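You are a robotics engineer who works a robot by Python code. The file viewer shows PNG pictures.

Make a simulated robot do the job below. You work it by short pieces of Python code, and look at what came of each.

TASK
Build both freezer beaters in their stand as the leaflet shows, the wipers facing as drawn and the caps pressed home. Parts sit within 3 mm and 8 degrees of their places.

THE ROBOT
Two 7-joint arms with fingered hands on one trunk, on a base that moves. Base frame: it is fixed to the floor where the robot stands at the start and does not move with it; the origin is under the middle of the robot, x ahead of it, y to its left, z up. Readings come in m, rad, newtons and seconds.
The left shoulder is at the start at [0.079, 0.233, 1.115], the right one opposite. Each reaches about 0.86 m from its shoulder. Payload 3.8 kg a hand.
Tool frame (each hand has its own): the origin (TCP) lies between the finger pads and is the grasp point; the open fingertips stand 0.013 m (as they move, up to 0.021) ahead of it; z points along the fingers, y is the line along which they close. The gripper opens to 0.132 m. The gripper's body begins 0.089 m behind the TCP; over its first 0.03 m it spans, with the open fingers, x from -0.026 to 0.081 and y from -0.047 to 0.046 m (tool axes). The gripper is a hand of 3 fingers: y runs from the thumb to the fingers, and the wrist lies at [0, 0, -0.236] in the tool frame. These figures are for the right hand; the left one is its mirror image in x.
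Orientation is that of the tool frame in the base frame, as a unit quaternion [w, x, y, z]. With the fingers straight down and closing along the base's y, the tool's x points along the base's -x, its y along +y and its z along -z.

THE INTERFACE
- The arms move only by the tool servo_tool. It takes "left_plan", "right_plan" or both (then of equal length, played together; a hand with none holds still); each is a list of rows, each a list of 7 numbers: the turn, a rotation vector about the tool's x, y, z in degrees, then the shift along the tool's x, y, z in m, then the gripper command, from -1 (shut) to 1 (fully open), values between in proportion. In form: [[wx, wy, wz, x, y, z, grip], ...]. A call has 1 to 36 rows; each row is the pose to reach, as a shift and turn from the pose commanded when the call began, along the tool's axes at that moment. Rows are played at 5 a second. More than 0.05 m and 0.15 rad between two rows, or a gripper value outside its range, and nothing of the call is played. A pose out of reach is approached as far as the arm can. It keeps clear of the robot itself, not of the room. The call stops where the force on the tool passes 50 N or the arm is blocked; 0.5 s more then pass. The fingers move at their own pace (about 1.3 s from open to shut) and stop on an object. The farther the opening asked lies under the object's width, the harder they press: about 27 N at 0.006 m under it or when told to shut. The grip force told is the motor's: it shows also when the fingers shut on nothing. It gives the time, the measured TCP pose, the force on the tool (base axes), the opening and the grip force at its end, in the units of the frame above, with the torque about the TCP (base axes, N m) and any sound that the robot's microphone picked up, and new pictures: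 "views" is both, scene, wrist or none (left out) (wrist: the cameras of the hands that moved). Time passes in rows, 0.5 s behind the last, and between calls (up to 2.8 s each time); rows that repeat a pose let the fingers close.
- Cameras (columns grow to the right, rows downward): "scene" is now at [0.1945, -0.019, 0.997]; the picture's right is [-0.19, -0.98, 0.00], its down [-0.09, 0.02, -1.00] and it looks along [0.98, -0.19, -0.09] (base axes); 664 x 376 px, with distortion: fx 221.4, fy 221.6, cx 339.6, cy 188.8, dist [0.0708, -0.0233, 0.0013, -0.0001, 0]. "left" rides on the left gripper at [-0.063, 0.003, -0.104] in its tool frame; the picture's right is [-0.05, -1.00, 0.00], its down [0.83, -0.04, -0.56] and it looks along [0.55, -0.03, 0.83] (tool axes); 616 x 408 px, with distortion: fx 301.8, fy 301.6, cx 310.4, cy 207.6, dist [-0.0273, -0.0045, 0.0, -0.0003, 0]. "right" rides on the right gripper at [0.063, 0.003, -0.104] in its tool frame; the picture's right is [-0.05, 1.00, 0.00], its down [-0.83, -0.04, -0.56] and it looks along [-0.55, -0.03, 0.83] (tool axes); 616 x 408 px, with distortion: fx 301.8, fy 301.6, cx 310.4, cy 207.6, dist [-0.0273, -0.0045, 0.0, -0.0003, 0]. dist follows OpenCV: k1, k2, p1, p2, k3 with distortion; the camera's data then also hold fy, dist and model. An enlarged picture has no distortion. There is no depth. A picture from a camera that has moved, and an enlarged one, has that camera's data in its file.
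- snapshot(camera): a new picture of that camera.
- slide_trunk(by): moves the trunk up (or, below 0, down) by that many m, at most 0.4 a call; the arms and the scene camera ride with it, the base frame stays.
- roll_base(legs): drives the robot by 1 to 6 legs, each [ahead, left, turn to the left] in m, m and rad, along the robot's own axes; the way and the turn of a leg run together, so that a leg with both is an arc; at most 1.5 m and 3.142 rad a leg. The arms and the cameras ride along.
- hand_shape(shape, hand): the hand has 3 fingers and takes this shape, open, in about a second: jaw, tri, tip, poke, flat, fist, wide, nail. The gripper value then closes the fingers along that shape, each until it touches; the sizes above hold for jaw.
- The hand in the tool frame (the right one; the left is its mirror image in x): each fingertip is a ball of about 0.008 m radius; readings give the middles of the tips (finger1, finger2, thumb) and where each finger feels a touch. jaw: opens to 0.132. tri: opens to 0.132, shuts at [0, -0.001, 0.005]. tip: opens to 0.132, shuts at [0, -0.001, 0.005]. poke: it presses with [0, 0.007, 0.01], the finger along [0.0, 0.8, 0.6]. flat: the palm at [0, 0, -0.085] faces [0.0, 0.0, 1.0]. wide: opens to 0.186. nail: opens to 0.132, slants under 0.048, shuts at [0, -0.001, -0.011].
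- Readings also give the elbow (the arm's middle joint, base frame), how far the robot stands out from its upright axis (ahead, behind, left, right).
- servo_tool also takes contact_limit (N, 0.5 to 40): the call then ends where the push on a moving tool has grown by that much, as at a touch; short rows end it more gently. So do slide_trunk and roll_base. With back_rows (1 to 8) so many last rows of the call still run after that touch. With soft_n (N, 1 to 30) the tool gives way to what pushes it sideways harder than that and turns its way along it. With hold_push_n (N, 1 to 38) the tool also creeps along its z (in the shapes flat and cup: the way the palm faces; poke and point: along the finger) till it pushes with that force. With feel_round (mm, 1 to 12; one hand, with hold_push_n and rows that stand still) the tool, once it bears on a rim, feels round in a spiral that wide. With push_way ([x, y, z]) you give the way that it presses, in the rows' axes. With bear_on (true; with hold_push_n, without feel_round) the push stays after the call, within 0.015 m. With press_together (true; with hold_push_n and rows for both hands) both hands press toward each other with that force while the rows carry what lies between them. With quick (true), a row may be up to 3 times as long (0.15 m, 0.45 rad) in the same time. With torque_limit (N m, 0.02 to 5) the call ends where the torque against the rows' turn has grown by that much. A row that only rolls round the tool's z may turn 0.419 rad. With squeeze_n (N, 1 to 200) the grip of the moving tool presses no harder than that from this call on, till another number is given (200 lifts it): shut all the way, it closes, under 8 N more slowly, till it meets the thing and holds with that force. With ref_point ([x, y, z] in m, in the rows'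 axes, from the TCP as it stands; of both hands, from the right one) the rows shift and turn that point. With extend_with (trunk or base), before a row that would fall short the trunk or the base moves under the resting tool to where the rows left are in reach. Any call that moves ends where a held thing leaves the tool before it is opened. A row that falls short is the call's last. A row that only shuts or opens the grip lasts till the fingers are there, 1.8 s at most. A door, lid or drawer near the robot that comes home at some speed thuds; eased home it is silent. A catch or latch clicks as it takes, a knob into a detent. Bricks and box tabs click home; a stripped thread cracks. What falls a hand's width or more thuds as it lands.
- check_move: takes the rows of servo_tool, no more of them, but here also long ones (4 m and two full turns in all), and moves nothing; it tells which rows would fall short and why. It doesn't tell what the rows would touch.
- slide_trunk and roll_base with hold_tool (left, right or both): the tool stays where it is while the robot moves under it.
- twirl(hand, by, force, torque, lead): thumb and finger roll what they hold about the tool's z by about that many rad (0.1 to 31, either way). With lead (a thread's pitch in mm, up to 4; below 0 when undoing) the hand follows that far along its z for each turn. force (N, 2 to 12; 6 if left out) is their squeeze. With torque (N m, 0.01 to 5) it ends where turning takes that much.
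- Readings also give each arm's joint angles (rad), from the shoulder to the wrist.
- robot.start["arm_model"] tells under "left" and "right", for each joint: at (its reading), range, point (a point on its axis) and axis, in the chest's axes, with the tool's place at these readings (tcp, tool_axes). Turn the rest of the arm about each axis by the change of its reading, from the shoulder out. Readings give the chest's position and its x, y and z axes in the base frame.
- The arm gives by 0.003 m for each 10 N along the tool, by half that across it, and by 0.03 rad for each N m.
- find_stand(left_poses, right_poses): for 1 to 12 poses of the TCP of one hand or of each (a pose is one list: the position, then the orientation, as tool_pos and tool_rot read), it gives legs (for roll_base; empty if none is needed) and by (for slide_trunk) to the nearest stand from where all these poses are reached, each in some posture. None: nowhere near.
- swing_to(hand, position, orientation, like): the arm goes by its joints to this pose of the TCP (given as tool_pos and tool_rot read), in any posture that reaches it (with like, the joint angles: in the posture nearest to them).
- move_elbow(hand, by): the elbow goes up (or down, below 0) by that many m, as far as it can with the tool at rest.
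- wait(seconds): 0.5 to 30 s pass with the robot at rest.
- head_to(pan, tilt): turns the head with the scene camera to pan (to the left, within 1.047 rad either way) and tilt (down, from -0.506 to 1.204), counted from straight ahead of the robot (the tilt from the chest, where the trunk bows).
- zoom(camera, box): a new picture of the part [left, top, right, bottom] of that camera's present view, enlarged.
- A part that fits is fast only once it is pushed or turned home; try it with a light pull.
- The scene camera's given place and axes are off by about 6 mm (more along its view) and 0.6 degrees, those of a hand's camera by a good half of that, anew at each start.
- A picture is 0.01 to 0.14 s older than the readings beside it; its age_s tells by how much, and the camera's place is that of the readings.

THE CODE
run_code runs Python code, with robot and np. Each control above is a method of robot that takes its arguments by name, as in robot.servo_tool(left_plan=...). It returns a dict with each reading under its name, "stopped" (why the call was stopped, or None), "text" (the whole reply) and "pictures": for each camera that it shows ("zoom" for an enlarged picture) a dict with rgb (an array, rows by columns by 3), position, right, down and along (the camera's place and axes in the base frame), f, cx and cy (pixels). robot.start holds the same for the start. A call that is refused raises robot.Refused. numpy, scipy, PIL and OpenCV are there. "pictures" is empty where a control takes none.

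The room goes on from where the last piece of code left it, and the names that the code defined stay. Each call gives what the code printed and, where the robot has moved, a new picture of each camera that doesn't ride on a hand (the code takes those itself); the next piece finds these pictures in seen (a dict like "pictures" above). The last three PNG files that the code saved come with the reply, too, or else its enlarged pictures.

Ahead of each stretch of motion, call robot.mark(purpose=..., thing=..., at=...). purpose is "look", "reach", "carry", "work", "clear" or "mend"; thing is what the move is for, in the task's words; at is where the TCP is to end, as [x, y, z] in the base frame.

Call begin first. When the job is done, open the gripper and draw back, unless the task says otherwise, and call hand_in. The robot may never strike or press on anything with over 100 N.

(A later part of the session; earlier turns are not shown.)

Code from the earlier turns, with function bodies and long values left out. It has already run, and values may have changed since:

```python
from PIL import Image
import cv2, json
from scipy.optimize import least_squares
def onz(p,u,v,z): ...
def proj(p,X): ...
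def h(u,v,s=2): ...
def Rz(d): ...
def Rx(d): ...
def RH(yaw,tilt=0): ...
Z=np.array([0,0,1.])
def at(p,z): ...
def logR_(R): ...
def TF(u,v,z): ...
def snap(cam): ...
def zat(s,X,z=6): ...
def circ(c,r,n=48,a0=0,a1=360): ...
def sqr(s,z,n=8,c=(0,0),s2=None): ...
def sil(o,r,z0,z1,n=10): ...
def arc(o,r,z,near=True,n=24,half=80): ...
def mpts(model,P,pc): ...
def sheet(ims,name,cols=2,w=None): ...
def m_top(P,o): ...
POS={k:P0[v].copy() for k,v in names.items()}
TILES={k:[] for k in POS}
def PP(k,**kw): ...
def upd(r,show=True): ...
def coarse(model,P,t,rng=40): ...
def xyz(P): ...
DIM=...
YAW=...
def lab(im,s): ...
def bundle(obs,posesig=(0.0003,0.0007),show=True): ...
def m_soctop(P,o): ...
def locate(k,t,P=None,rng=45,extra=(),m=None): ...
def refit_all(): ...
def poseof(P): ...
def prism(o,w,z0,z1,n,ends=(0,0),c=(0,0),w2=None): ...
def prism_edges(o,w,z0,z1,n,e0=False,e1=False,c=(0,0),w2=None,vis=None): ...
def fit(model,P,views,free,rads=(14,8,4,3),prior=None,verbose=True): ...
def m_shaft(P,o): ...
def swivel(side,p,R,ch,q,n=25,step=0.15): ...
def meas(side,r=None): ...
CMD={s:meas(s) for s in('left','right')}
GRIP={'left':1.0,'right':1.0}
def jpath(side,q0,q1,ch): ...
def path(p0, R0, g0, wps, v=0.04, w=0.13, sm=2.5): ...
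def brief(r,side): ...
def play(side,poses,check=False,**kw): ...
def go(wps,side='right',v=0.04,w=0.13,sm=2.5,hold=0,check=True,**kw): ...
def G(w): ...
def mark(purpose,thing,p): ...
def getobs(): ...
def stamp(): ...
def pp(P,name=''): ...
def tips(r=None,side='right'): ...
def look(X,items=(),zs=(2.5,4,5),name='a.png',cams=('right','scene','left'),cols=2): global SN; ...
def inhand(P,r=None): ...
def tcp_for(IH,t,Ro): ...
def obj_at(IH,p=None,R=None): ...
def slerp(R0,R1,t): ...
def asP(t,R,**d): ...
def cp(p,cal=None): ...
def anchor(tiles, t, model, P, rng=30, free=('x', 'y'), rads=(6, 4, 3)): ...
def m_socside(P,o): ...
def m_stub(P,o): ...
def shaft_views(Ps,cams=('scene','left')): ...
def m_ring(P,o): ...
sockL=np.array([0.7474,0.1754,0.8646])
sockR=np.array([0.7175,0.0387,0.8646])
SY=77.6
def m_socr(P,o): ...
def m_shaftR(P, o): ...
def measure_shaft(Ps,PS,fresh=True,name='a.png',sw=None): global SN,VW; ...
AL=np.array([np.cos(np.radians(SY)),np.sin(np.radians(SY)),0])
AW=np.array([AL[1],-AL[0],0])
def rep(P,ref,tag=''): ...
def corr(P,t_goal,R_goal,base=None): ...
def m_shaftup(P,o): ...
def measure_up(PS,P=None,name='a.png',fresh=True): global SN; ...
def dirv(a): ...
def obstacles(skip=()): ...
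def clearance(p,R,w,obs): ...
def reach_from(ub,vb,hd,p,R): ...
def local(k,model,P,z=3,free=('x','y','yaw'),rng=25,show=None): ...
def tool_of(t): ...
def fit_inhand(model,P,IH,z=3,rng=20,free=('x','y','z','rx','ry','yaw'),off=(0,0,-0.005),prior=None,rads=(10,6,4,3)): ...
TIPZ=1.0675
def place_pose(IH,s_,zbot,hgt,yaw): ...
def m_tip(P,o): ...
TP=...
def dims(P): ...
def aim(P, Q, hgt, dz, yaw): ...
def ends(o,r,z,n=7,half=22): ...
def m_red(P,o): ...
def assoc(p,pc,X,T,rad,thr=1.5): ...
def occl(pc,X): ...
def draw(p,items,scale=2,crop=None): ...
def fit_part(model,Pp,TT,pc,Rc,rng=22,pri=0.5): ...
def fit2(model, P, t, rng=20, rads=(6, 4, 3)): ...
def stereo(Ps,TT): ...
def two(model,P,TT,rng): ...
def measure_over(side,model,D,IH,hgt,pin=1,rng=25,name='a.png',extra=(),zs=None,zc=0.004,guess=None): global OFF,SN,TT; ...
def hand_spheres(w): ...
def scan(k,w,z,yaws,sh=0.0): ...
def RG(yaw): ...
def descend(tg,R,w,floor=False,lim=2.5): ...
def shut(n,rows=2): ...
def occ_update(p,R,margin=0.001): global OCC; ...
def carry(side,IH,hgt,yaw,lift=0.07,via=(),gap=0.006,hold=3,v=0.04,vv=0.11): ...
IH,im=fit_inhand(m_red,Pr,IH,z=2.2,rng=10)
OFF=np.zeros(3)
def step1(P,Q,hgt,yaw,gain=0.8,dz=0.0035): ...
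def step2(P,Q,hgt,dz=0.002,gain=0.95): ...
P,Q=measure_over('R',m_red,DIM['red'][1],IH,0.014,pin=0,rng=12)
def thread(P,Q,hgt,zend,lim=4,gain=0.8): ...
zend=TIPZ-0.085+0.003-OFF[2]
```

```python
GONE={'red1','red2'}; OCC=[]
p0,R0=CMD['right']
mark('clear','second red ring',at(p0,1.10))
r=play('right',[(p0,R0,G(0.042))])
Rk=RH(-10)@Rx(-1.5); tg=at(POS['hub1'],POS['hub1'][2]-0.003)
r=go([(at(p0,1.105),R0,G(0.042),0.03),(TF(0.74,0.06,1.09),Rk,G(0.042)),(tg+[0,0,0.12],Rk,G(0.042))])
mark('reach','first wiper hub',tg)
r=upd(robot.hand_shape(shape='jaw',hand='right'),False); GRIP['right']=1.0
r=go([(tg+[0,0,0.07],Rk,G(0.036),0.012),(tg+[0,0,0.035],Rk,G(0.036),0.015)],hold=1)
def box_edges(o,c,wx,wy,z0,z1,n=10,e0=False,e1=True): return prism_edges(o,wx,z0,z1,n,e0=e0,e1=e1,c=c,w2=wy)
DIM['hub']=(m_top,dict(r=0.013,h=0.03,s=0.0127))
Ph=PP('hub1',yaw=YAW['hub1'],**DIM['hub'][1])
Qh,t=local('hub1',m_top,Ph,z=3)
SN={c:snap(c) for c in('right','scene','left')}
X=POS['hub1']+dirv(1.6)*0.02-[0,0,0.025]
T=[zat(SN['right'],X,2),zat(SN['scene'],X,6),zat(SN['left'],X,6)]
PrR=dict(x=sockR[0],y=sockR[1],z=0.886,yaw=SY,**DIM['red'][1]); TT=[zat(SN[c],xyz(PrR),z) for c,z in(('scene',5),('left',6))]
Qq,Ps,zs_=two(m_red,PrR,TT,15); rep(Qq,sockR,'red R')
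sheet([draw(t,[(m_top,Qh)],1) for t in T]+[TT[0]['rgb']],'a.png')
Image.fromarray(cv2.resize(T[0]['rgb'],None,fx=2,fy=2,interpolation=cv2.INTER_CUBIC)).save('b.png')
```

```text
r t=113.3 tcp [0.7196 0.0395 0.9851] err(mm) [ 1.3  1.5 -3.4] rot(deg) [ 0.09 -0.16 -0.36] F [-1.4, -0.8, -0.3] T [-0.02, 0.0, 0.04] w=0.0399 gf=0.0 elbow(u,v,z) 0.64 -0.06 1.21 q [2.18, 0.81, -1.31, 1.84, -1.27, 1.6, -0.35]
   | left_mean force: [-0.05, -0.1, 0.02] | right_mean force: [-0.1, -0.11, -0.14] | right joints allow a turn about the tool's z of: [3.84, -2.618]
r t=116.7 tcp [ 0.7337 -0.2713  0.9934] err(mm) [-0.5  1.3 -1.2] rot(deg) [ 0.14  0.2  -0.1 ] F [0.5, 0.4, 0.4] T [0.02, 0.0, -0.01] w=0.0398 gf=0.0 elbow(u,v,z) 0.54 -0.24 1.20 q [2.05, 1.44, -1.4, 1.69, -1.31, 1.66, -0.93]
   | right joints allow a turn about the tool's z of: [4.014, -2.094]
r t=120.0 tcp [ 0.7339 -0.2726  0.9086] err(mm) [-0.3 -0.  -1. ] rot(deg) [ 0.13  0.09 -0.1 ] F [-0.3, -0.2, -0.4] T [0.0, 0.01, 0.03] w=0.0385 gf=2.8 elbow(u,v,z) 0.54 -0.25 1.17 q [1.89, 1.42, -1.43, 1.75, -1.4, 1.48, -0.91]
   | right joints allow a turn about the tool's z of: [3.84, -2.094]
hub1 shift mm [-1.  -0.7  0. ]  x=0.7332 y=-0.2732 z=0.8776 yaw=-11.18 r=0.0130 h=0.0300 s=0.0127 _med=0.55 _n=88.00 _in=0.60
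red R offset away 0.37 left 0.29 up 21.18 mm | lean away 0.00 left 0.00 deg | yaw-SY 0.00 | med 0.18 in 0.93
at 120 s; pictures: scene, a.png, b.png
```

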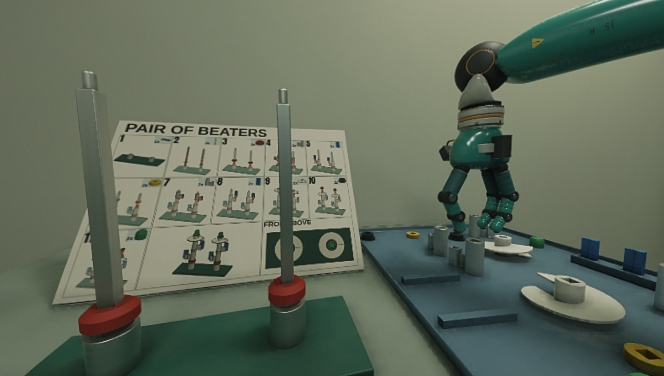

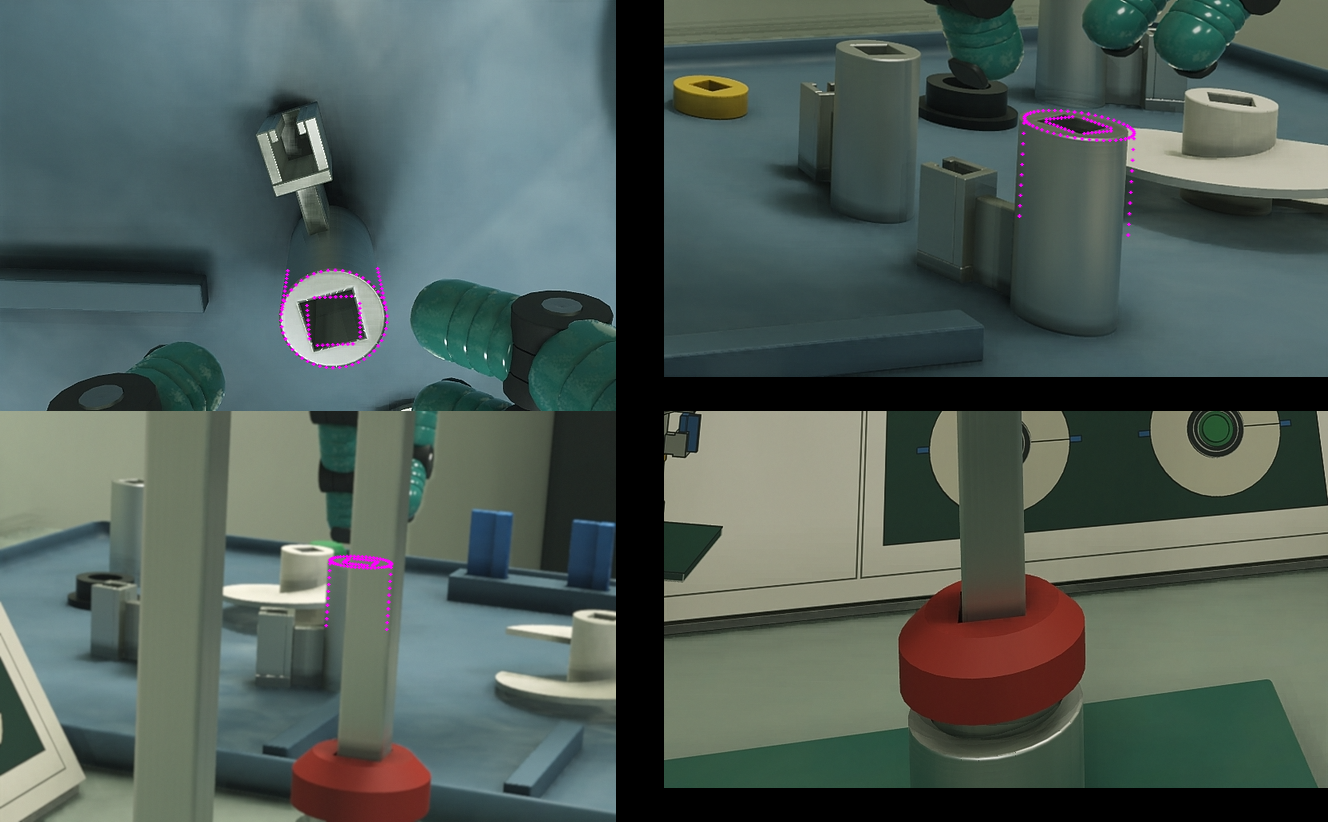

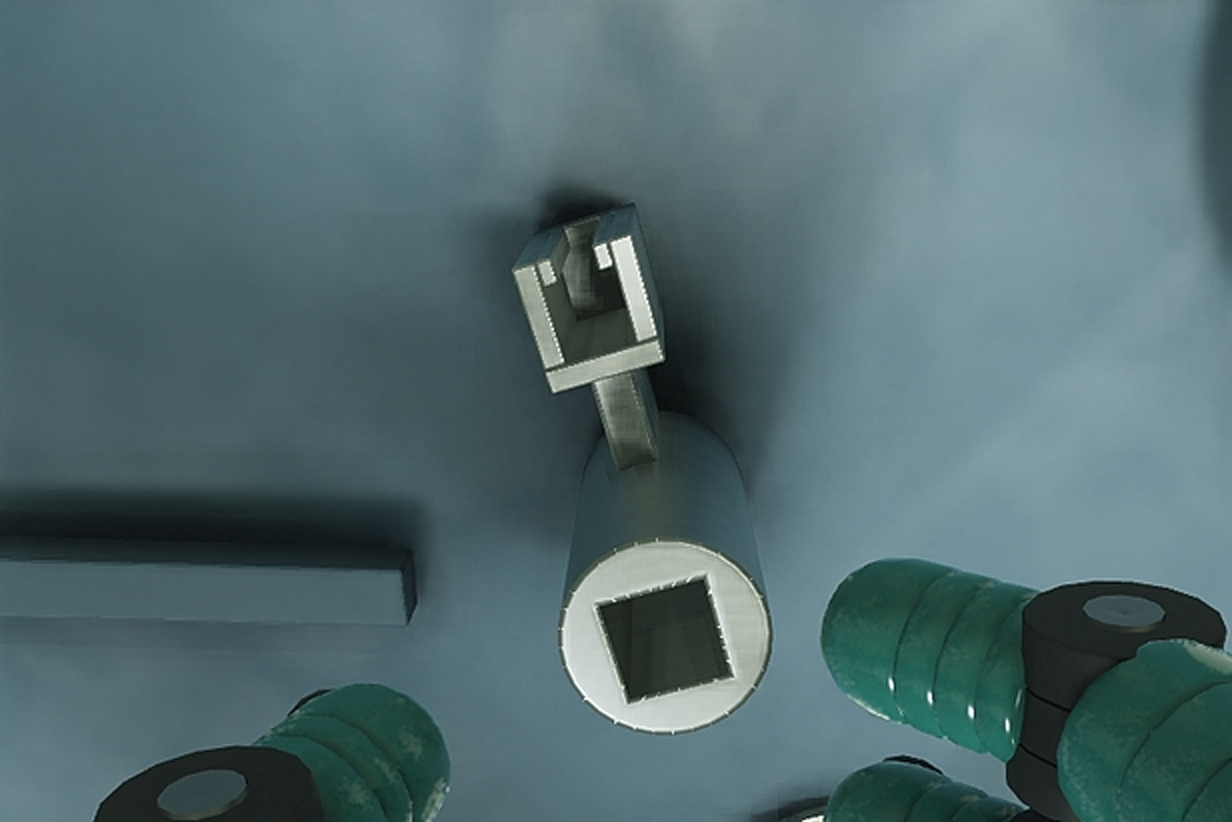

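```python
def hubloc(px,z,t=None):
    X=onz(cp(t or T[0]),*h(*px),z); return (Rz(-1.6)@(X-xyz(Qh))*1000).round(1)
for z in(0.852,0.8545):
  print(z,[hubloc(p,z)[:2].tolist() for p in[(513,271),(632,236),(664,361),(553,393),(564,363),(638,342),(556,281),(611,266),(535,265),(610,241)]])
def m_hub(P,o):
    H=P['h']; r=P['r']; c=((P['a0']+P['a1'])/2,0); wx=P['a1']-P['a0']; zs=-P['zs']
    def hide(E):
        out=[]
        for X,Tn in E:   # hidden behind the barrel?
            d=o-X; a=(d[:,:2]**2).sum(1); s=np.clip(-(X[:,:2]*d[:,:2]).sum(1)/a,0,1); q=X+s[:,None]*d
            hid=(np.hypot(q[:,0],q[:,1])<r+0.0008)&(s>0)&(q[:,2]<0.004)&(q[:,2]>-H-0.002); out.append((np.where(hid[:,None],np.nan,X),Tn))
        return out
    def hide2(E):
        out=[]
        for X,Tn in E:   # hidden behind the arm?
            hid=np.zeros(len(X),bool); d=o-X; d/=np.linalg.norm(d,axis=1)[:,None]
            for s in np.arange(0.001,0.05,0.001):
                q=X+s*d; hid|=(q[:,2]>-0.0555)&(((q[:,0]>0.022)&(q[:,0]<0.04)&(np.abs(q[:,1])<0.0082)&(q[:,2]<-0.0225))|((q[:,0]>0.0135)&(q[:,0]<0.023)&(np.abs(q[:,1])<0.003)&(q[:,2]<-0.026)))
            out.append((np.where(hid[:,None],np.nan,X),Tn))
        return out
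    E=sil(o,r,-H,-0.001,24)
    if o[2]>0: E+=[circ((0,0,0),r-0.0001),arc(o,r,-H)]+sqr(P['s'],0)
    elif o[2]<-0.055: E+=[circ((0,0,-H),r-0.0001)]+ends(o,r,-H)
    else: E+=[arc(o,r,0),arc(o,r,-H)]
    return hide2(E)+hide(box_edges(o,c,wx,P['wy'],-H,zs,10,e0=True,e1=True))
DH=dict(r=0.013,h=0.055,s=0.0133,a0=0.023,a1=0.039,wy=0.015,zs=0.0235)
Ph=dict(x=Qh['x'],y=Qh['y'],z=0.8776,yaw=1.6,**DH)
Q1=fit(m_hub,Ph,[T[0]],['x','y','yaw','s'],rads=(8,5,3))
Ph=dict(PP('hub1'),yaw=Q1['yaw'],**DH)
anchor([T[0]],T[0],m_top,dict(Ph,h=0.03),rng=12,rads=(4,3)); anchor([T[1]],T[1],m_top,dict(Ph,h=0.05),rng=12,rads=(4,3))
Q2=fit(m_hub,Ph,[T[0],T[1],TILES['hub1'][5]],['x','y','z','yaw','r','h','s','a0','a1','wy','zs'],rads=(8,5,3))
sheet([draw(t,[(m_hub,Q2)],1) for t in(T[0],T[1],TILES['hub1'][5])],'a.png')
```

```text
0.852 [[41.3, 8.1], [41.3, -7.0], [26.4, -7.0], [26.3, 7.9], [29.5, 5.4], [29.5, -4.4], [38.9, 3.4], [38.8, -3.6], [41.3, 5.3], [41.5, -4.3]]
0.8545 [[41.6, 7.8], [41.6, -7.2], [26.9, -7.1], [26.9, 7.6], [30.0, 5.1], [30.0, -4.6], [39.2, 3.1], [39.1, -3.8], [41.6, 5.0], [41.7, -4.5]]
 x=0.7335 y=-0.2729 z=0.8776 yaw=2.07 r=0.0130 h=0.0550 s=0.0135 a0=0.0230 a1=0.0390 wy=0.0150 zs=0.0235 _med=0.73 _n=184.00 _in=0.62
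anchor right [ 0.67  0.44 -0.26] med 0.88 in 0.51
anchor scene [-0.17 -0.07 -0.13] med 0.35 in 0.79
 x=0.7341 y=-0.2726 z=0.8775 yaw=1.99 r=0.0129 h=0.0551 s=0.0134 a0=0.0260 a1=0.0410 wy=0.0145 zs=0.0232 _med=0.47 _n=569.00 _in=0.76
at 120 s; pictures: a.png
```

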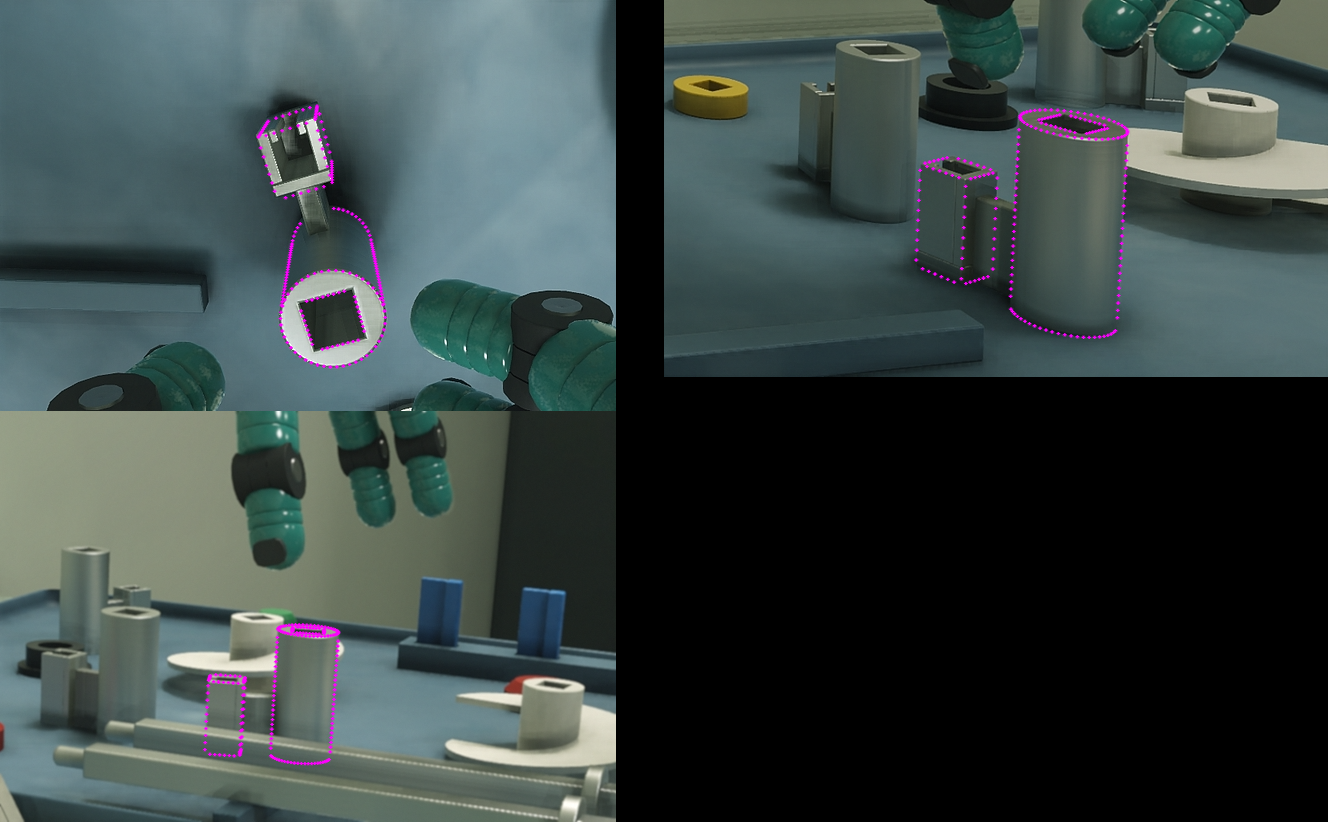

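```python
DH=dict(r=0.0129,h=0.055,s=0.0134,a0=0.0262,a1=0.041,wy=0.0146,zs=0.0232)
def m_hub(P,o):
    H=P['h']; r=P['r']; c=((P['a0']+P['a1'])/2,0); wx=P['a1']-P['a0']; zs=-P['zs']
    def hide(E):
        out=[]
        for X,Tn in E:
            d=o-X; a=(d[:,:2]**2).sum(1); s=np.clip(-(X[:,:2]*d[:,:2]).sum(1)/a,0,1); q=X+s[:,None]*d
            hid=(np.hypot(q[:,0],q[:,1])<r+0.0008)&(s>0)&(q[:,2]<0.004)&(q[:,2]>-H-0.002); out.append((np.where(hid[:,None],np.nan,X),Tn))
        return out
    def hide2(E):
        X=np.vstack([e[0] for e in E]); Tn=np.vstack([e[1] for e in E]); d=o-X; d/=np.linalg.norm(d,axis=1)[:,None]
        q=X[:,None,:]+np.arange(0.001,0.06,0.0015)[None,:,None]*d[:,None,:]; x,y,z=q[...,0],np.abs(q[...,1]),q[...,2]
        hid=((z>-0.0552)&(((x>0.0255)&(x<0.042)&(y<0.0082)&(z<-0.0225))|((x>0.0135)&(x<0.026)&(y<0.003)&(z<-0.026)))).any(1)
        return [(np.where(hid[:,None],np.nan,X),Tn)]
    E=sil(o,r,-H,-0.001,24)
    if o[2]>0: E+=[circ((0,0,0),r),arc(o,r,-H)]+sqr(P['s'],0)
    elif o[2]<-0.055: E+=[circ((0,0,-H),r-0.0001)]+ends(o,r,-H)
    else: E+=[arc(o,r,0),arc(o,r,-H)]
    return hide2(E)+hide(box_edges(o,c,wx,P['wy'],-H,zs,10,e0=True,e1=True))
Ph=dict(x=Q1['x'],y=Q1['y'],z=0.8776,yaw=2.0,**DH)
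tg=at(xyz(Ph),0.8776-0.003)-Rk@np.array([0,0.0008,0])*[1,1,0]
r=descend(tg,Rk,0.036,lim=4); assert not r['stopped']
r=shut(22)
IH=inhand(Ph); IH,im=fit_inhand(m_hub,Ph,IH,z=1.7,rng=20,off=dirv(2)*0.012-[0,0,0.02]); sheet([im],'a.png',1)
```

```text
r t=122.1 tcp [ 0.7325 -0.2708  0.8741] err(mm) [-1.1  1.3 -0.5] rot(deg) [ 0.13  0.09 -0.1 ] F [0.5, 0.1, -0.2] T [0.01, 0.0, 0.02] w=0.0357 gf=0.1 elbow(u,v,z) 0.55 -0.24 1.16 q [1.85, 1.4, -1.48, 1.76, -1.44, 1.4, -0.89]
   | right joints allow a turn about the tool's z of: [3.84, -2.094]
r t=123.6 tcp [ 0.7321 -0.2704  0.8725] err(mm) [-1.5  1.7 -2.1] rot(deg) [ 0.13  0.09 -0.1 ] F [0.2, 0.0, 0.4] T [-0.01, 0.0, -0.03] w=0.0187 gf=15.9 elbow(u,v,z) 0.55 -0.24 1.16 q [1.85, 1.4, -1.48, 1.76, -1.44, 1.4, -0.89]
   | left_mean force: [0.14, 0.15, 0.09] | right_mean force: [-0.1, 0.02, -0.11] | right_touch: [[0.0095, 0.0142, 0.0049], [-0.0065, 0.0111, 0.0051], [0.0, -0.0101, 0.0038]] | right joints allow a turn about the tool's z of: [3.84, -2.094]
   tips [[0.0121, 0.0187, 0.0056], [-0.0125, 0.0148, 0.0049], [-0.0005, -0.0167, 0.0038]]
in hand: pos mm [ 1.61  4.37 -3.75] change deg [1.71 0.53 0.02] axis [-0.64  3.1 ] med 0.49 in 0.74
at 124 s; pictures: scene, a.png
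```

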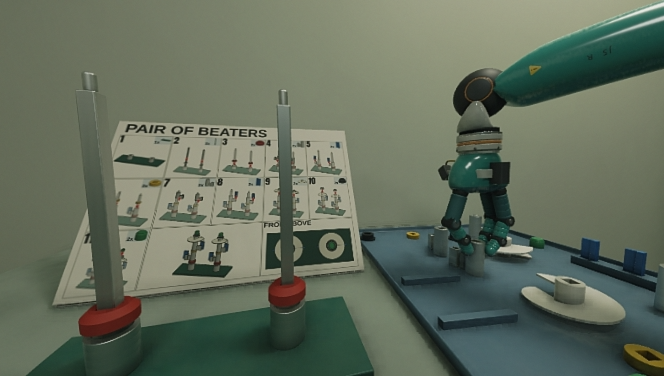

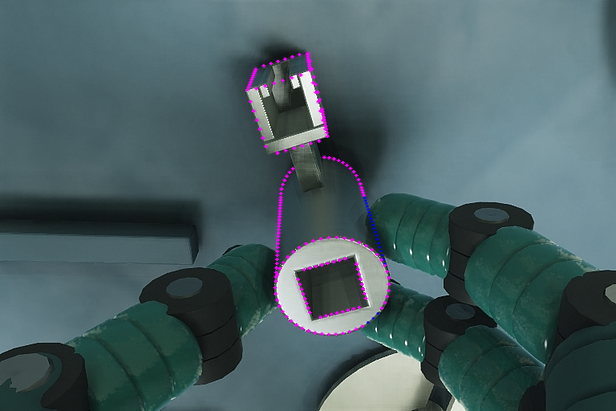

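```python
GONE.add('hub1')
mark('carry','first wiper hub',at(sockL,0.99))
IHc=(IH[0]-[0,0.0012,0],IH[1])
r=carry('L',IHc,0.055,SY,lift=0.075,gap=0.007)
assert not r['stopped']
IH,im=fit_inhand(m_hub,Ph,IH,z=1.7,rng=20,off=AL*0.012-[0,0,0.02])
OFF=np.zeros(3)
P,Q=measure_over('L',m_hub,DH,IH,0.055,rng=35,extra=[im,im*0],zs=(2.6,4.5),zc=0.012)
```

```text
r t=128.9 tcp [0.7455 0.1739 1.1221] err(mm) [ 1.5 -1.2 -3.5] rot(deg) [-0.14  0.17 -0.27] F [-0.4, -0.3, -3.1] T [-0.04, -0.02, -0.03] w=0.0180 gf=22.0 elbow(u,v,z) 0.61 0.09 1.29 q [2.54, 0.4, -1.31, 1.22, -1.1, 1.77, -1.53]
   | left_mean force: [0.12, -0.26, -0.06] | right_mean force: [-0.32, 0.19, -2.17] | right_touch: [[0.0094, 0.0143, 0.0038], [-0.007, 0.0108, 0.0041], [-0.0001, -0.0099, 0.0039]] | right joints allow a turn about the tool's z of: [4.887, -1.571]
in hand: pos mm [ 2.7   3.64 -4.43] change deg [-1.75 -2.04 -1.32] axis [1.45 1.34] med 0.49 in 0.81
tip away 0.46 left -0.32 up 0.02 ([1.0, 0.94]) | part fits [(0.74, 0.72), (0.86, 0.68)] dz views -0.08 | hand off [ 0.8  0.2 -2.9]
bottom vs shoulder: offset away 2.20 left -0.63 up 18.37 mm | lean away -1.28 left 2.41 deg | yaw-SY 1.20 | med 0.74 in 0.72
at 129 s; pictures: scene, a.png
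```

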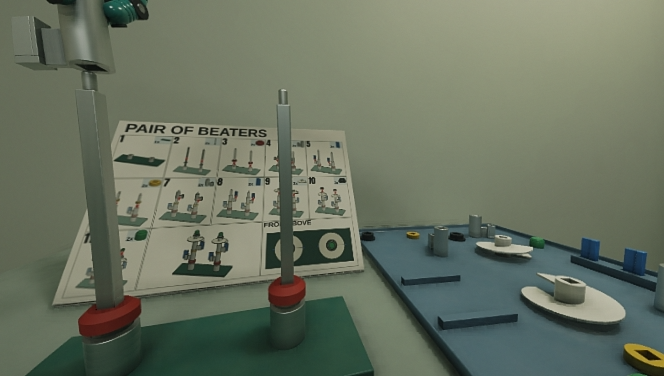

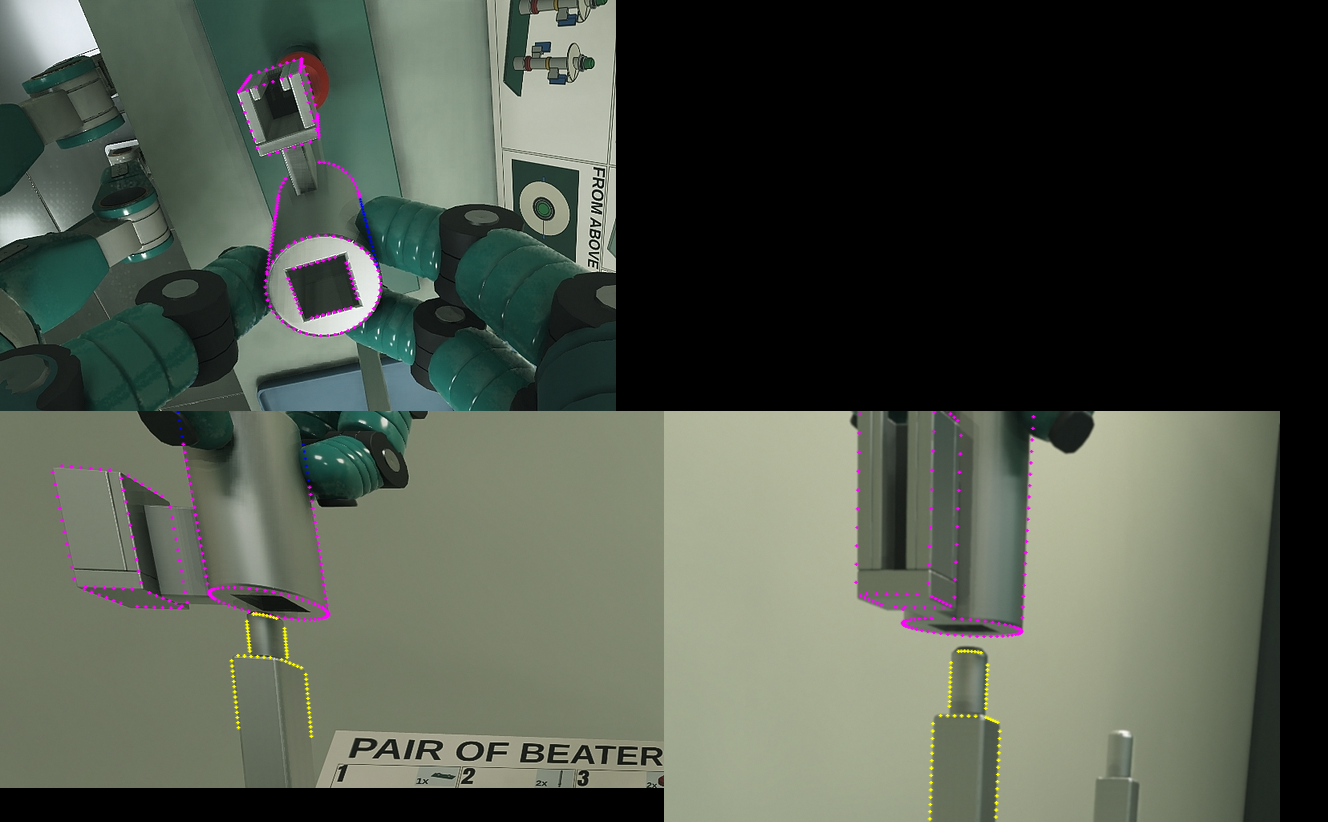

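```python
def refine(model,Ps,TT,hgt,pri=(0.6,0.6,0.4),rads=(6,4,3)):
    pcs=[cp(t) for t in TT]; Ps=[dict(p) for p in Ps]; tot=np.zeros(3)
    for rad in rads:
        A=[]
        for P,t,pc in zip(Ps,TT,pcs):
            X,T_=mpts(model,P,pc); u,n,ok=assoc(t,pc,X,T_,rad); c,R=poseof(P); b=c-R[:,2]*hgt; d=b-pc['position']; d[2]=0; d/=np.linalg.norm(d)
            A.append((X[ok]-b,u[ok],n[ok],b,np.cross(d,Z),pc))
        def res(x):
            dR=cv2.Rodrigues(np.radians(x[:3]))[0]
            return np.concatenate([((proj(pc,X@dR.T+b+(x[3+2*i]*e+x[4+2*i]*Z)*0.001)-u)*n).sum(1) for i,(X,u,n,b,e,pc) in enumerate(A)]+[(x[:3]+tot)/np.array(pri)])
        s=least_squares(res,np.zeros(3+2*len(TT)),loss='cauchy',f_scale=max(rad/4,0.8)); x=s.x; tot+=x[:3]; dR=cv2.Rodrigues(np.radians(x[:3]))[0]; k0=0
        for i,(P,a) in enumerate(zip(Ps,A)):
            c,R=poseof(P); c=a[3]+dR@(c-a[3])+(x[3+2*i]*a[4]+x[4+2*i]*Z)*0.001; f=np.abs(s.fun[k0:k0+len(a[0])]); k0+=len(a[0])
            P.update(x=c[0],y=c[1],z=c[2],R0=dR@R,rx=0.,ry=0.,yaw=0.,_med=float(np.median(f)),_in=float(np.mean(f<1.2)))
    return Ps,tot
def measure_over(side,model,D,IH,hgt,pin=1,rng=25,name='a.png',extra=(),zs=None,zc=0.004,guess=None,rot=False,pri=(0.6,0.6,0.4),tprng=14):
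    global SN,TT,OFF
    SN={c:snap(c) for c in('scene','left')}; tp=dict(TP[side],pin=pin); zs=zs or ((4 if side=='L' else 6),6)
    pc,Rc=CMD['right']; pc=pc+(OFF if guess is None else guess); Pp=asP(*obj_at(IH,pc,Rc),**D); occ_update(pc,Rc,0.0)
    TT=[zat(SN[c],xyz(tp)+[0,0,0.008+zc],z) for c,z in zip(('scene','left'),zs)]
    Q,Qs,zq=two(m_tip,tp,TT,tprng)
    P,Ps,zp=two(model,Pp,TT,rng); occ_update(pc+xyz(P)-xyz(Pp),Rc,0.0); P,Ps,zp=two(model,P,TT,0)
    if rot:
        for _ in range(2):
            Ps,tot=refine(model,Ps,TT,hgt,pri); P,zp=stereo(Ps,TT); Ps=[dict(p,x=P['x'],y=P['y'],z=z) for p,z in zip(Ps,zp)]
            if _==0: print('side views turn it by',tot.round(2))
    OFF=pc+xyz(P)-xyz(Pp)-CMD['right'][0]
    d=(xyz(Q)-at(POS['sock'+side],1.054))*1000
    print('tip away %.2f left %.2f up %.2f (%s) | part fits %s dz views %.2f | hand off %s'%(d@AW,d@AL,d[2],[round(q['_in'],2) for q in Qs],[(round(q['_med'],2),round(q['_in'],2)) for q in Ps],1000*(zp[0]-zp[1]),(OFF*1000).round(1)))
    t,R=poseof(P); b=t-R[:,2]*hgt; rep(dict(P,x=b[0],y=b[1],z=b[2]),xyz(Q),'bottom vs shoulder:')
    sheet(list(extra)+[draw(t,[(model,p),(m_tip,q)],1) for t,p,q in zip(TT,Ps,Qs)],name)
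    return P,Q
def hubz(side): return (2.8,4.5) if side=='L' else (4,6)
P,Q=measure_over('L',m_hub,DH,IH,0.055,rng=20,zs=hubz('L'),zc=0.012,rot=True)
```

```text
side views turn it by [-0.85  1.07  0.1 ]
tip away 0.47 left -0.34 up 0.01 ([1.0, 0.95]) | part fits [(0.42, 0.82), (0.27, 0.83)] dz views 0.25 | hand off [ 1.7  0.8 -2.6]
bottom vs shoulder: offset away 2.04 left -0.86 up 18.67 mm | lean away -0.42 left 3.47 deg | yaw-SY 1.34 | med 0.42 in 0.82
at 129 s; pictures: a.png
```

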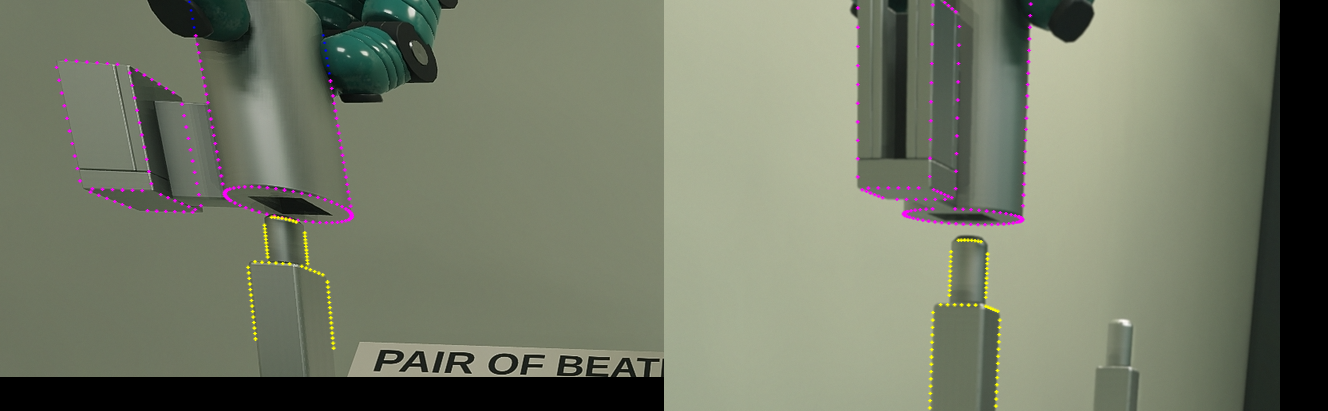

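```python
def step1(P,Q,hgt,yaw,gain=0.9,dz=0.0035,lim=4):
    t,R=poseof(P); b=t-R[:,2]*hgt; e=b-xyz(Q); z0=e[2]; e[2]=0; p0,R0=CMD['right']
    p1,R1=aim(P,Q,hgt,z0,yaw); p1=p1+(1-gain)*e; ang=np.linalg.norm(logR_(R0.T@R1))
    fr=[0.25,0.55,0.8,0.93,0.99] if (ang>0.02 or np.linalg.norm(e)>0.002) else [0.5,0.85,0.98]
    zs=np.linspace(0,max(z0-0.0148,0),len(fr)+1)[1:]; ps=[(p0+f*(p1-p0)-[0,0,z],slerp(R0,R1,f),-1) for f,z in zip(fr,zs)]
    rest=z0-dz-zs[-1]; ps+=[(p1-[0,0,zs[-1]+f*rest],R1,-1) for f in(0.25,0.58,0.85,0.97,1,1)]
    return play('right',ps,contact_limit=lim)
def ih_from(P,off=None):
    pc,Rc=CMD['right']; t,R=poseof(P); return (Rc.T@(t-pc-OFF),Rc.T@R)
IHs=ih_from(P)
r=step1(P,Q,0.055,SY)
P,Q=measure_over('L',m_hub,DH,IHs,0.055,pin=0,rng=20,zs=hubz('L'),zc=0.006,rot=True)
```

```text
r t=131.3 tcp [0.7436 0.1747 1.1087] err(mm) [ 1.5  1.5 -1.7] rot(deg) [-0.15  0.29 -0.33] F [-0.1, -0.4, -1.8] T [0.0, 0.03, -0.01] w=0.0180 gf=22.2 elbow(u,v,z) 0.61 0.07 1.28 q [2.52, 0.45, -1.32, 1.31, -1.09, 1.68, -1.48]
   | right_touch: [[0.0083, 0.0144, 0.0042], [-0.0075, 0.0097, 0.0041], [0.0004, -0.0093, 0.0039]] | right joints allow a turn about the tool's z of: [4.712, -1.571]
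side views turn it by [-0.1  -0.5   0.07]
tip away 0.48 left -0.40 up 0.13 ([0.97, 0.88]) | part fits [(0.44, 0.75), (0.32, 0.8)] dz views 0.40 | hand off [ 0.9  2.6 -1. ]
bottom vs shoulder: offset away -0.40 left 1.47 up 4.98 mm | lean away -0.55 left 0.01 deg | yaw-SY 0.08 | med 0.44 in 0.75
at 131 s; pictures: scene, a.png
```

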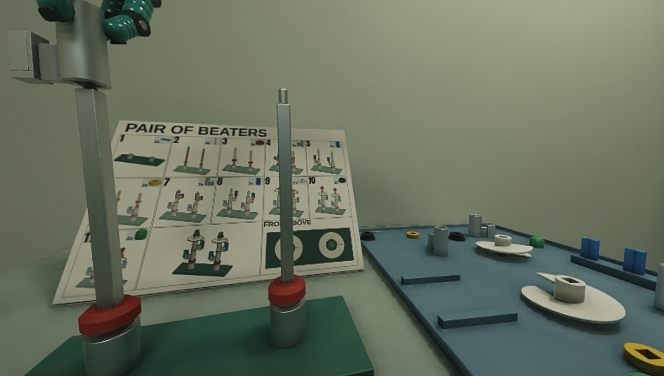

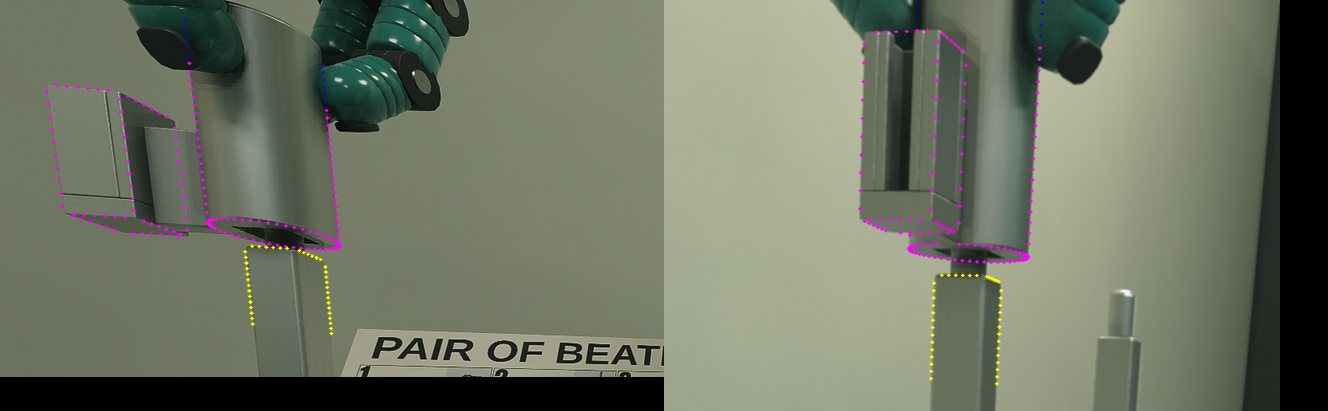

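```python
IHs=ih_from(P)
r=step2(P,Q,0.055,gain=0.85)
P,Q=measure_over('L',m_hub,DH,IHs,0.055,pin=0,rng=12,zs=hubz('L'),zc=0.004,rot=True)
```

```text
r t=132.5 tcp [0.744  0.1728 1.1049] err(mm) [ 1.9  0.9 -2.5] rot(deg) [-0.15  0.29 -0.33] F [0.7, 0.9, -1.5] T [0.02, 0.0, 0.0] w=0.0181 gf=21.9 elbow(u,v,z) 0.61 0.07 1.29 q [2.51, 0.46, -1.32, 1.32, -1.09, 1.67, -1.47]
   | right_touch: [[0.0083, 0.0135, 0.0045], [-0.0069, 0.0103, 0.004], [0.0003, -0.0097, 0.0037]] | right joints allow a turn about the tool's z of: [4.712, -1.571]
side views turn it by [ 0.08 -0.06  0.02]
tip away 0.47 left -0.29 up 3.08 ([0.82, 0.85]) | part fits [(0.48, 0.74), (0.4, 0.75)] dz views 0.36 | hand off [ 1.3  1.7 -2.1]
bottom vs shoulder: offset away 0.57 left -0.58 up -2.13 mm | lean away -0.59 left -0.08 deg | yaw-SY 0.11 | med 0.48 in 0.74
at 133 s; pictures: scene, a.png
```

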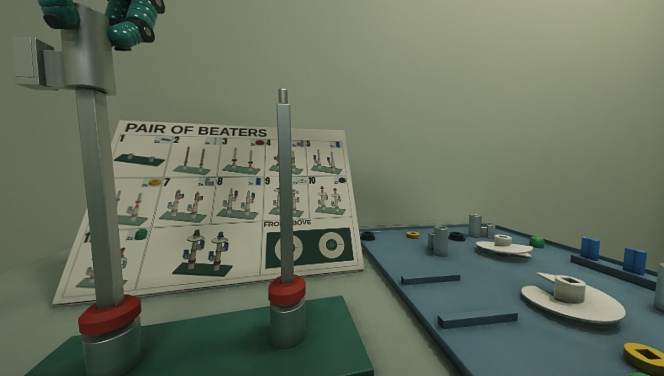

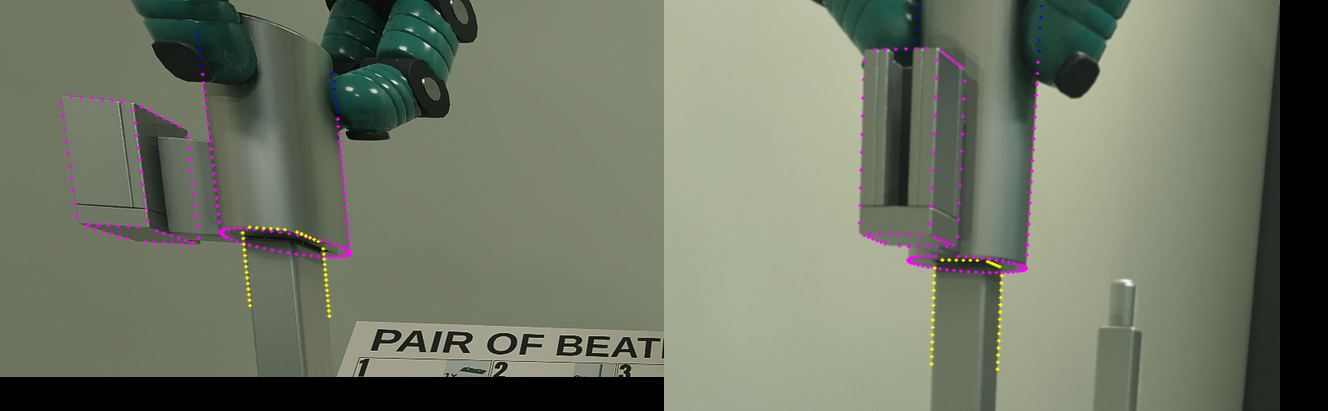

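```python
Q['z']=1.0541
def thread(P,Q,hgt,zend,lim=4,gain=0.85,v=0.005):
    t,R=poseof(P); b=t-R[:,2]*hgt; e=xyz(Q)-b; gap=-e[2]; e[2]=0; p0,R0=CMD['right']; p1=p0+gain*e
    ps=[(p0+0.6*gain*e,R0,-1),(p1,R0,-1)]+path(p1,R0,-1,[(p1-[0,0,gap+0.003],R0,-1,0.0012),(at(p1,zend),R0,-1,v)],sm=0.5)
    r=play('right',ps,contact_limit=lim)
    if r['stopped']: CMD['right']=(at(p1,CMD['right'][0][2]),R0)
    print('went down %.1f of %.1f mm'%((p0[2]-CMD['right'][0][2])*1000,(p0[2]-zend)*1000)); return r
zend=TIPZ-0.085+0.004+0.003
r=thread(P,Q,0.055,zend,lim=5)
T=look(at(sockL,CMD['right'][0][2]-0.02),[],zs=(1.6,2.5),cams=('scene','left'))
```

```text
r t=138.7 tcp [0.7437 0.1742 0.9875] err(mm) [ 2.   1.7 -2. ] rot(deg) [-0.15  0.29 -0.33] F [0.0, -1.0, -1.0] T [-0.01, 0.03, -0.06] w=0.0180 gf=21.7 elbow(u,v,z) 0.63 0.06 1.24 q [2.33, 0.45, -1.42, 1.53, -1.24, 1.47, -1.36]
   | right_touch: [[0.0089, 0.0131, 0.0047], [-0.0068, 0.0102, 0.0053], [-0.0005, -0.0097, 0.0043]] | right joints allow a turn about the tool's z of: [4.887, -1.571]
went down 117.9 of 117.9 mm
at 139 s; pictures: scene, a.png
```

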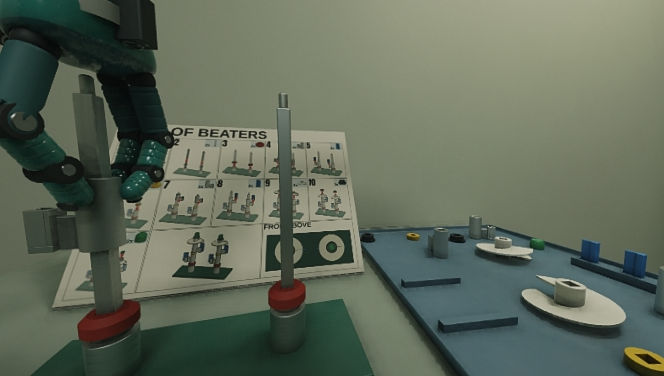

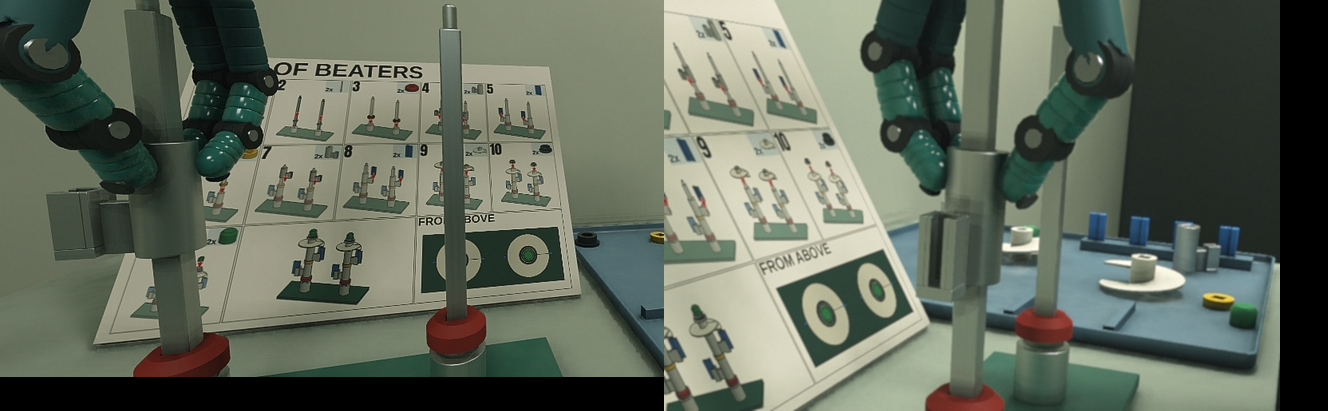

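```python
OCC=[]
def leave(thing,w,nxt,tg,Rk,wn,above=0.035,zup=1.11,via=None,hold=1,v=0.045):
    p0,R0=CMD['right']; mark('clear',thing,at(p0,zup))
    play('right',[(p0,R0,G(w))])
    mark('reach',nxt,tg)
    wps=[(at(p0,zup+0.005),R0,G(w),0.03),(via if via is not None else TF(0.71,0.09,zup),slerp(R0,Rk,0.5),G(wn),v),(tg+[0,0,above+0.08],Rk,G(wn),v),(tg+[0,0,above],Rk,G(wn),0.022)]
    return go(wps,hold=hold)
def local_hub(k,z=2):
    s=snap('right'); P=dict(PP(k),yaw=YAW[k],**DH); P['z']=0.8776; t=zat(s,xyz(P)+dirv(YAW[k])*0.012-[0,0,0.02],z); pt,Rt=tool_of(s); occ_update(pt,Rt)
    Q=coarse(m_hub,P,t,20); c=onz(cp(t),*proj(cp(t),xyz(Q))[0],P['z']); Q.update(x=c[0],y=c[1],z=c[2])
    Q=fit(m_hub,Q,[t],['x','y','yaw'],rads=(8,5,3),verbose=False); print(k,'shift mm',((xyz(Q)-xyz(P))*1000).round(1),'yaw %.1f med %.2f in %.2f'%(Q['yaw'],Q['_med'],Q['_in']))
    return Q,draw(t,[(m_hub,Q)],1)
def seat_hub(side,ztop,yaw,name=None):
    global OCC
    OCC=[]; s_=POS['sock'+side]; P=asP(at(s_,ztop),Rz(yaw),**DH); SN_={c:snap(c) for c in('scene','left')}
    TT_=[zat(SN_[c],xyz(P)+dirv(yaw)*0.012-[0,0,0.028],z) for c,z in zip(('scene','left'),(2.6,4) if side=='L' else (3.6,5.5))]
    def m(P,o):
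        E=m_hub(P,o); X,Tn=E[0]; bad=(np.abs(X[:,2])<1e-6)&((X[:,:2]@o[:2]<0)|(np.hypot(X[:,0],X[:,1])<0.011)); E[0]=(np.where(bad[:,None],np.nan,X),Tn); return E
    Q,Ps,zp=two(m,P,TT_,20); Ps,tot=refine(m,Ps,TT_,0.055,(1,1,3)); Q,zp=stereo(Ps,TT_); rep(Q,at(s_,ztop),'hub '+side)
    return Q,[draw(t,[(m,p)],1) for t,p in zip(TT_,Ps)]
Rk=RH(-30)@Rx(-1.5); tg=at(POS['hub2'],0.8746)
r=leave('first wiper hub',0.036,'second wiper hub',tg,Rk,0.036)
Ph,im=local_hub('hub2')
HL,ims=seat_hub('L',0.9408,SY); sheet([im,im*0]+ims,'a.png')
```

```text
r t=139.9 tcp [0.7438 0.1742 0.9876] err(mm) [ 2.1  1.7 -1.9] rot(deg) [-0.09  0.19 -0.17] F [0.3, -0.1, 0.6] T [-0.01, 0.0, 0.01] w=0.0356 gf=0.1 elbow(u,v,z) 0.63 0.06 1.24 q [2.33, 0.45, -1.42, 1.53, -1.24, 1.47, -1.36]
   | left_mean force: [0.15, 0.12, -0.18] | right_mean force: [0.13, -0.16, -0.68] | right joints allow a turn about the tool's z of: [4.887, -1.571]
r t=144.9 tcp [ 0.8119 -0.2885  0.9084] err(mm) [-1.2  1.1 -1.2] rot(deg) [ 0.12  0.16 -0.13] F [-0.3, 0.1, -0.1] T [0.02, 0.01, -0.02] w=0.0360 gf=0.0 elbow(u,v,z) 0.59 -0.18 1.19 q [2.08, 1.2, -1.7, 1.33, -1.27, 1.42, -0.77]
   | right joints allow a turn about the tool's z of: [3.84, -2.269]
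hub2 shift mm [ 0.4 -0.9  0. ] yaw -22.9 med 0.71 in 0.60
hub L offset away 0.43 left 0.31 up -0.03 mm | lean away 0.23 left 0.44 deg | yaw-SY 0.03 | med 0.31 in 0.91
at 145 s; pictures: scene, a.png
```

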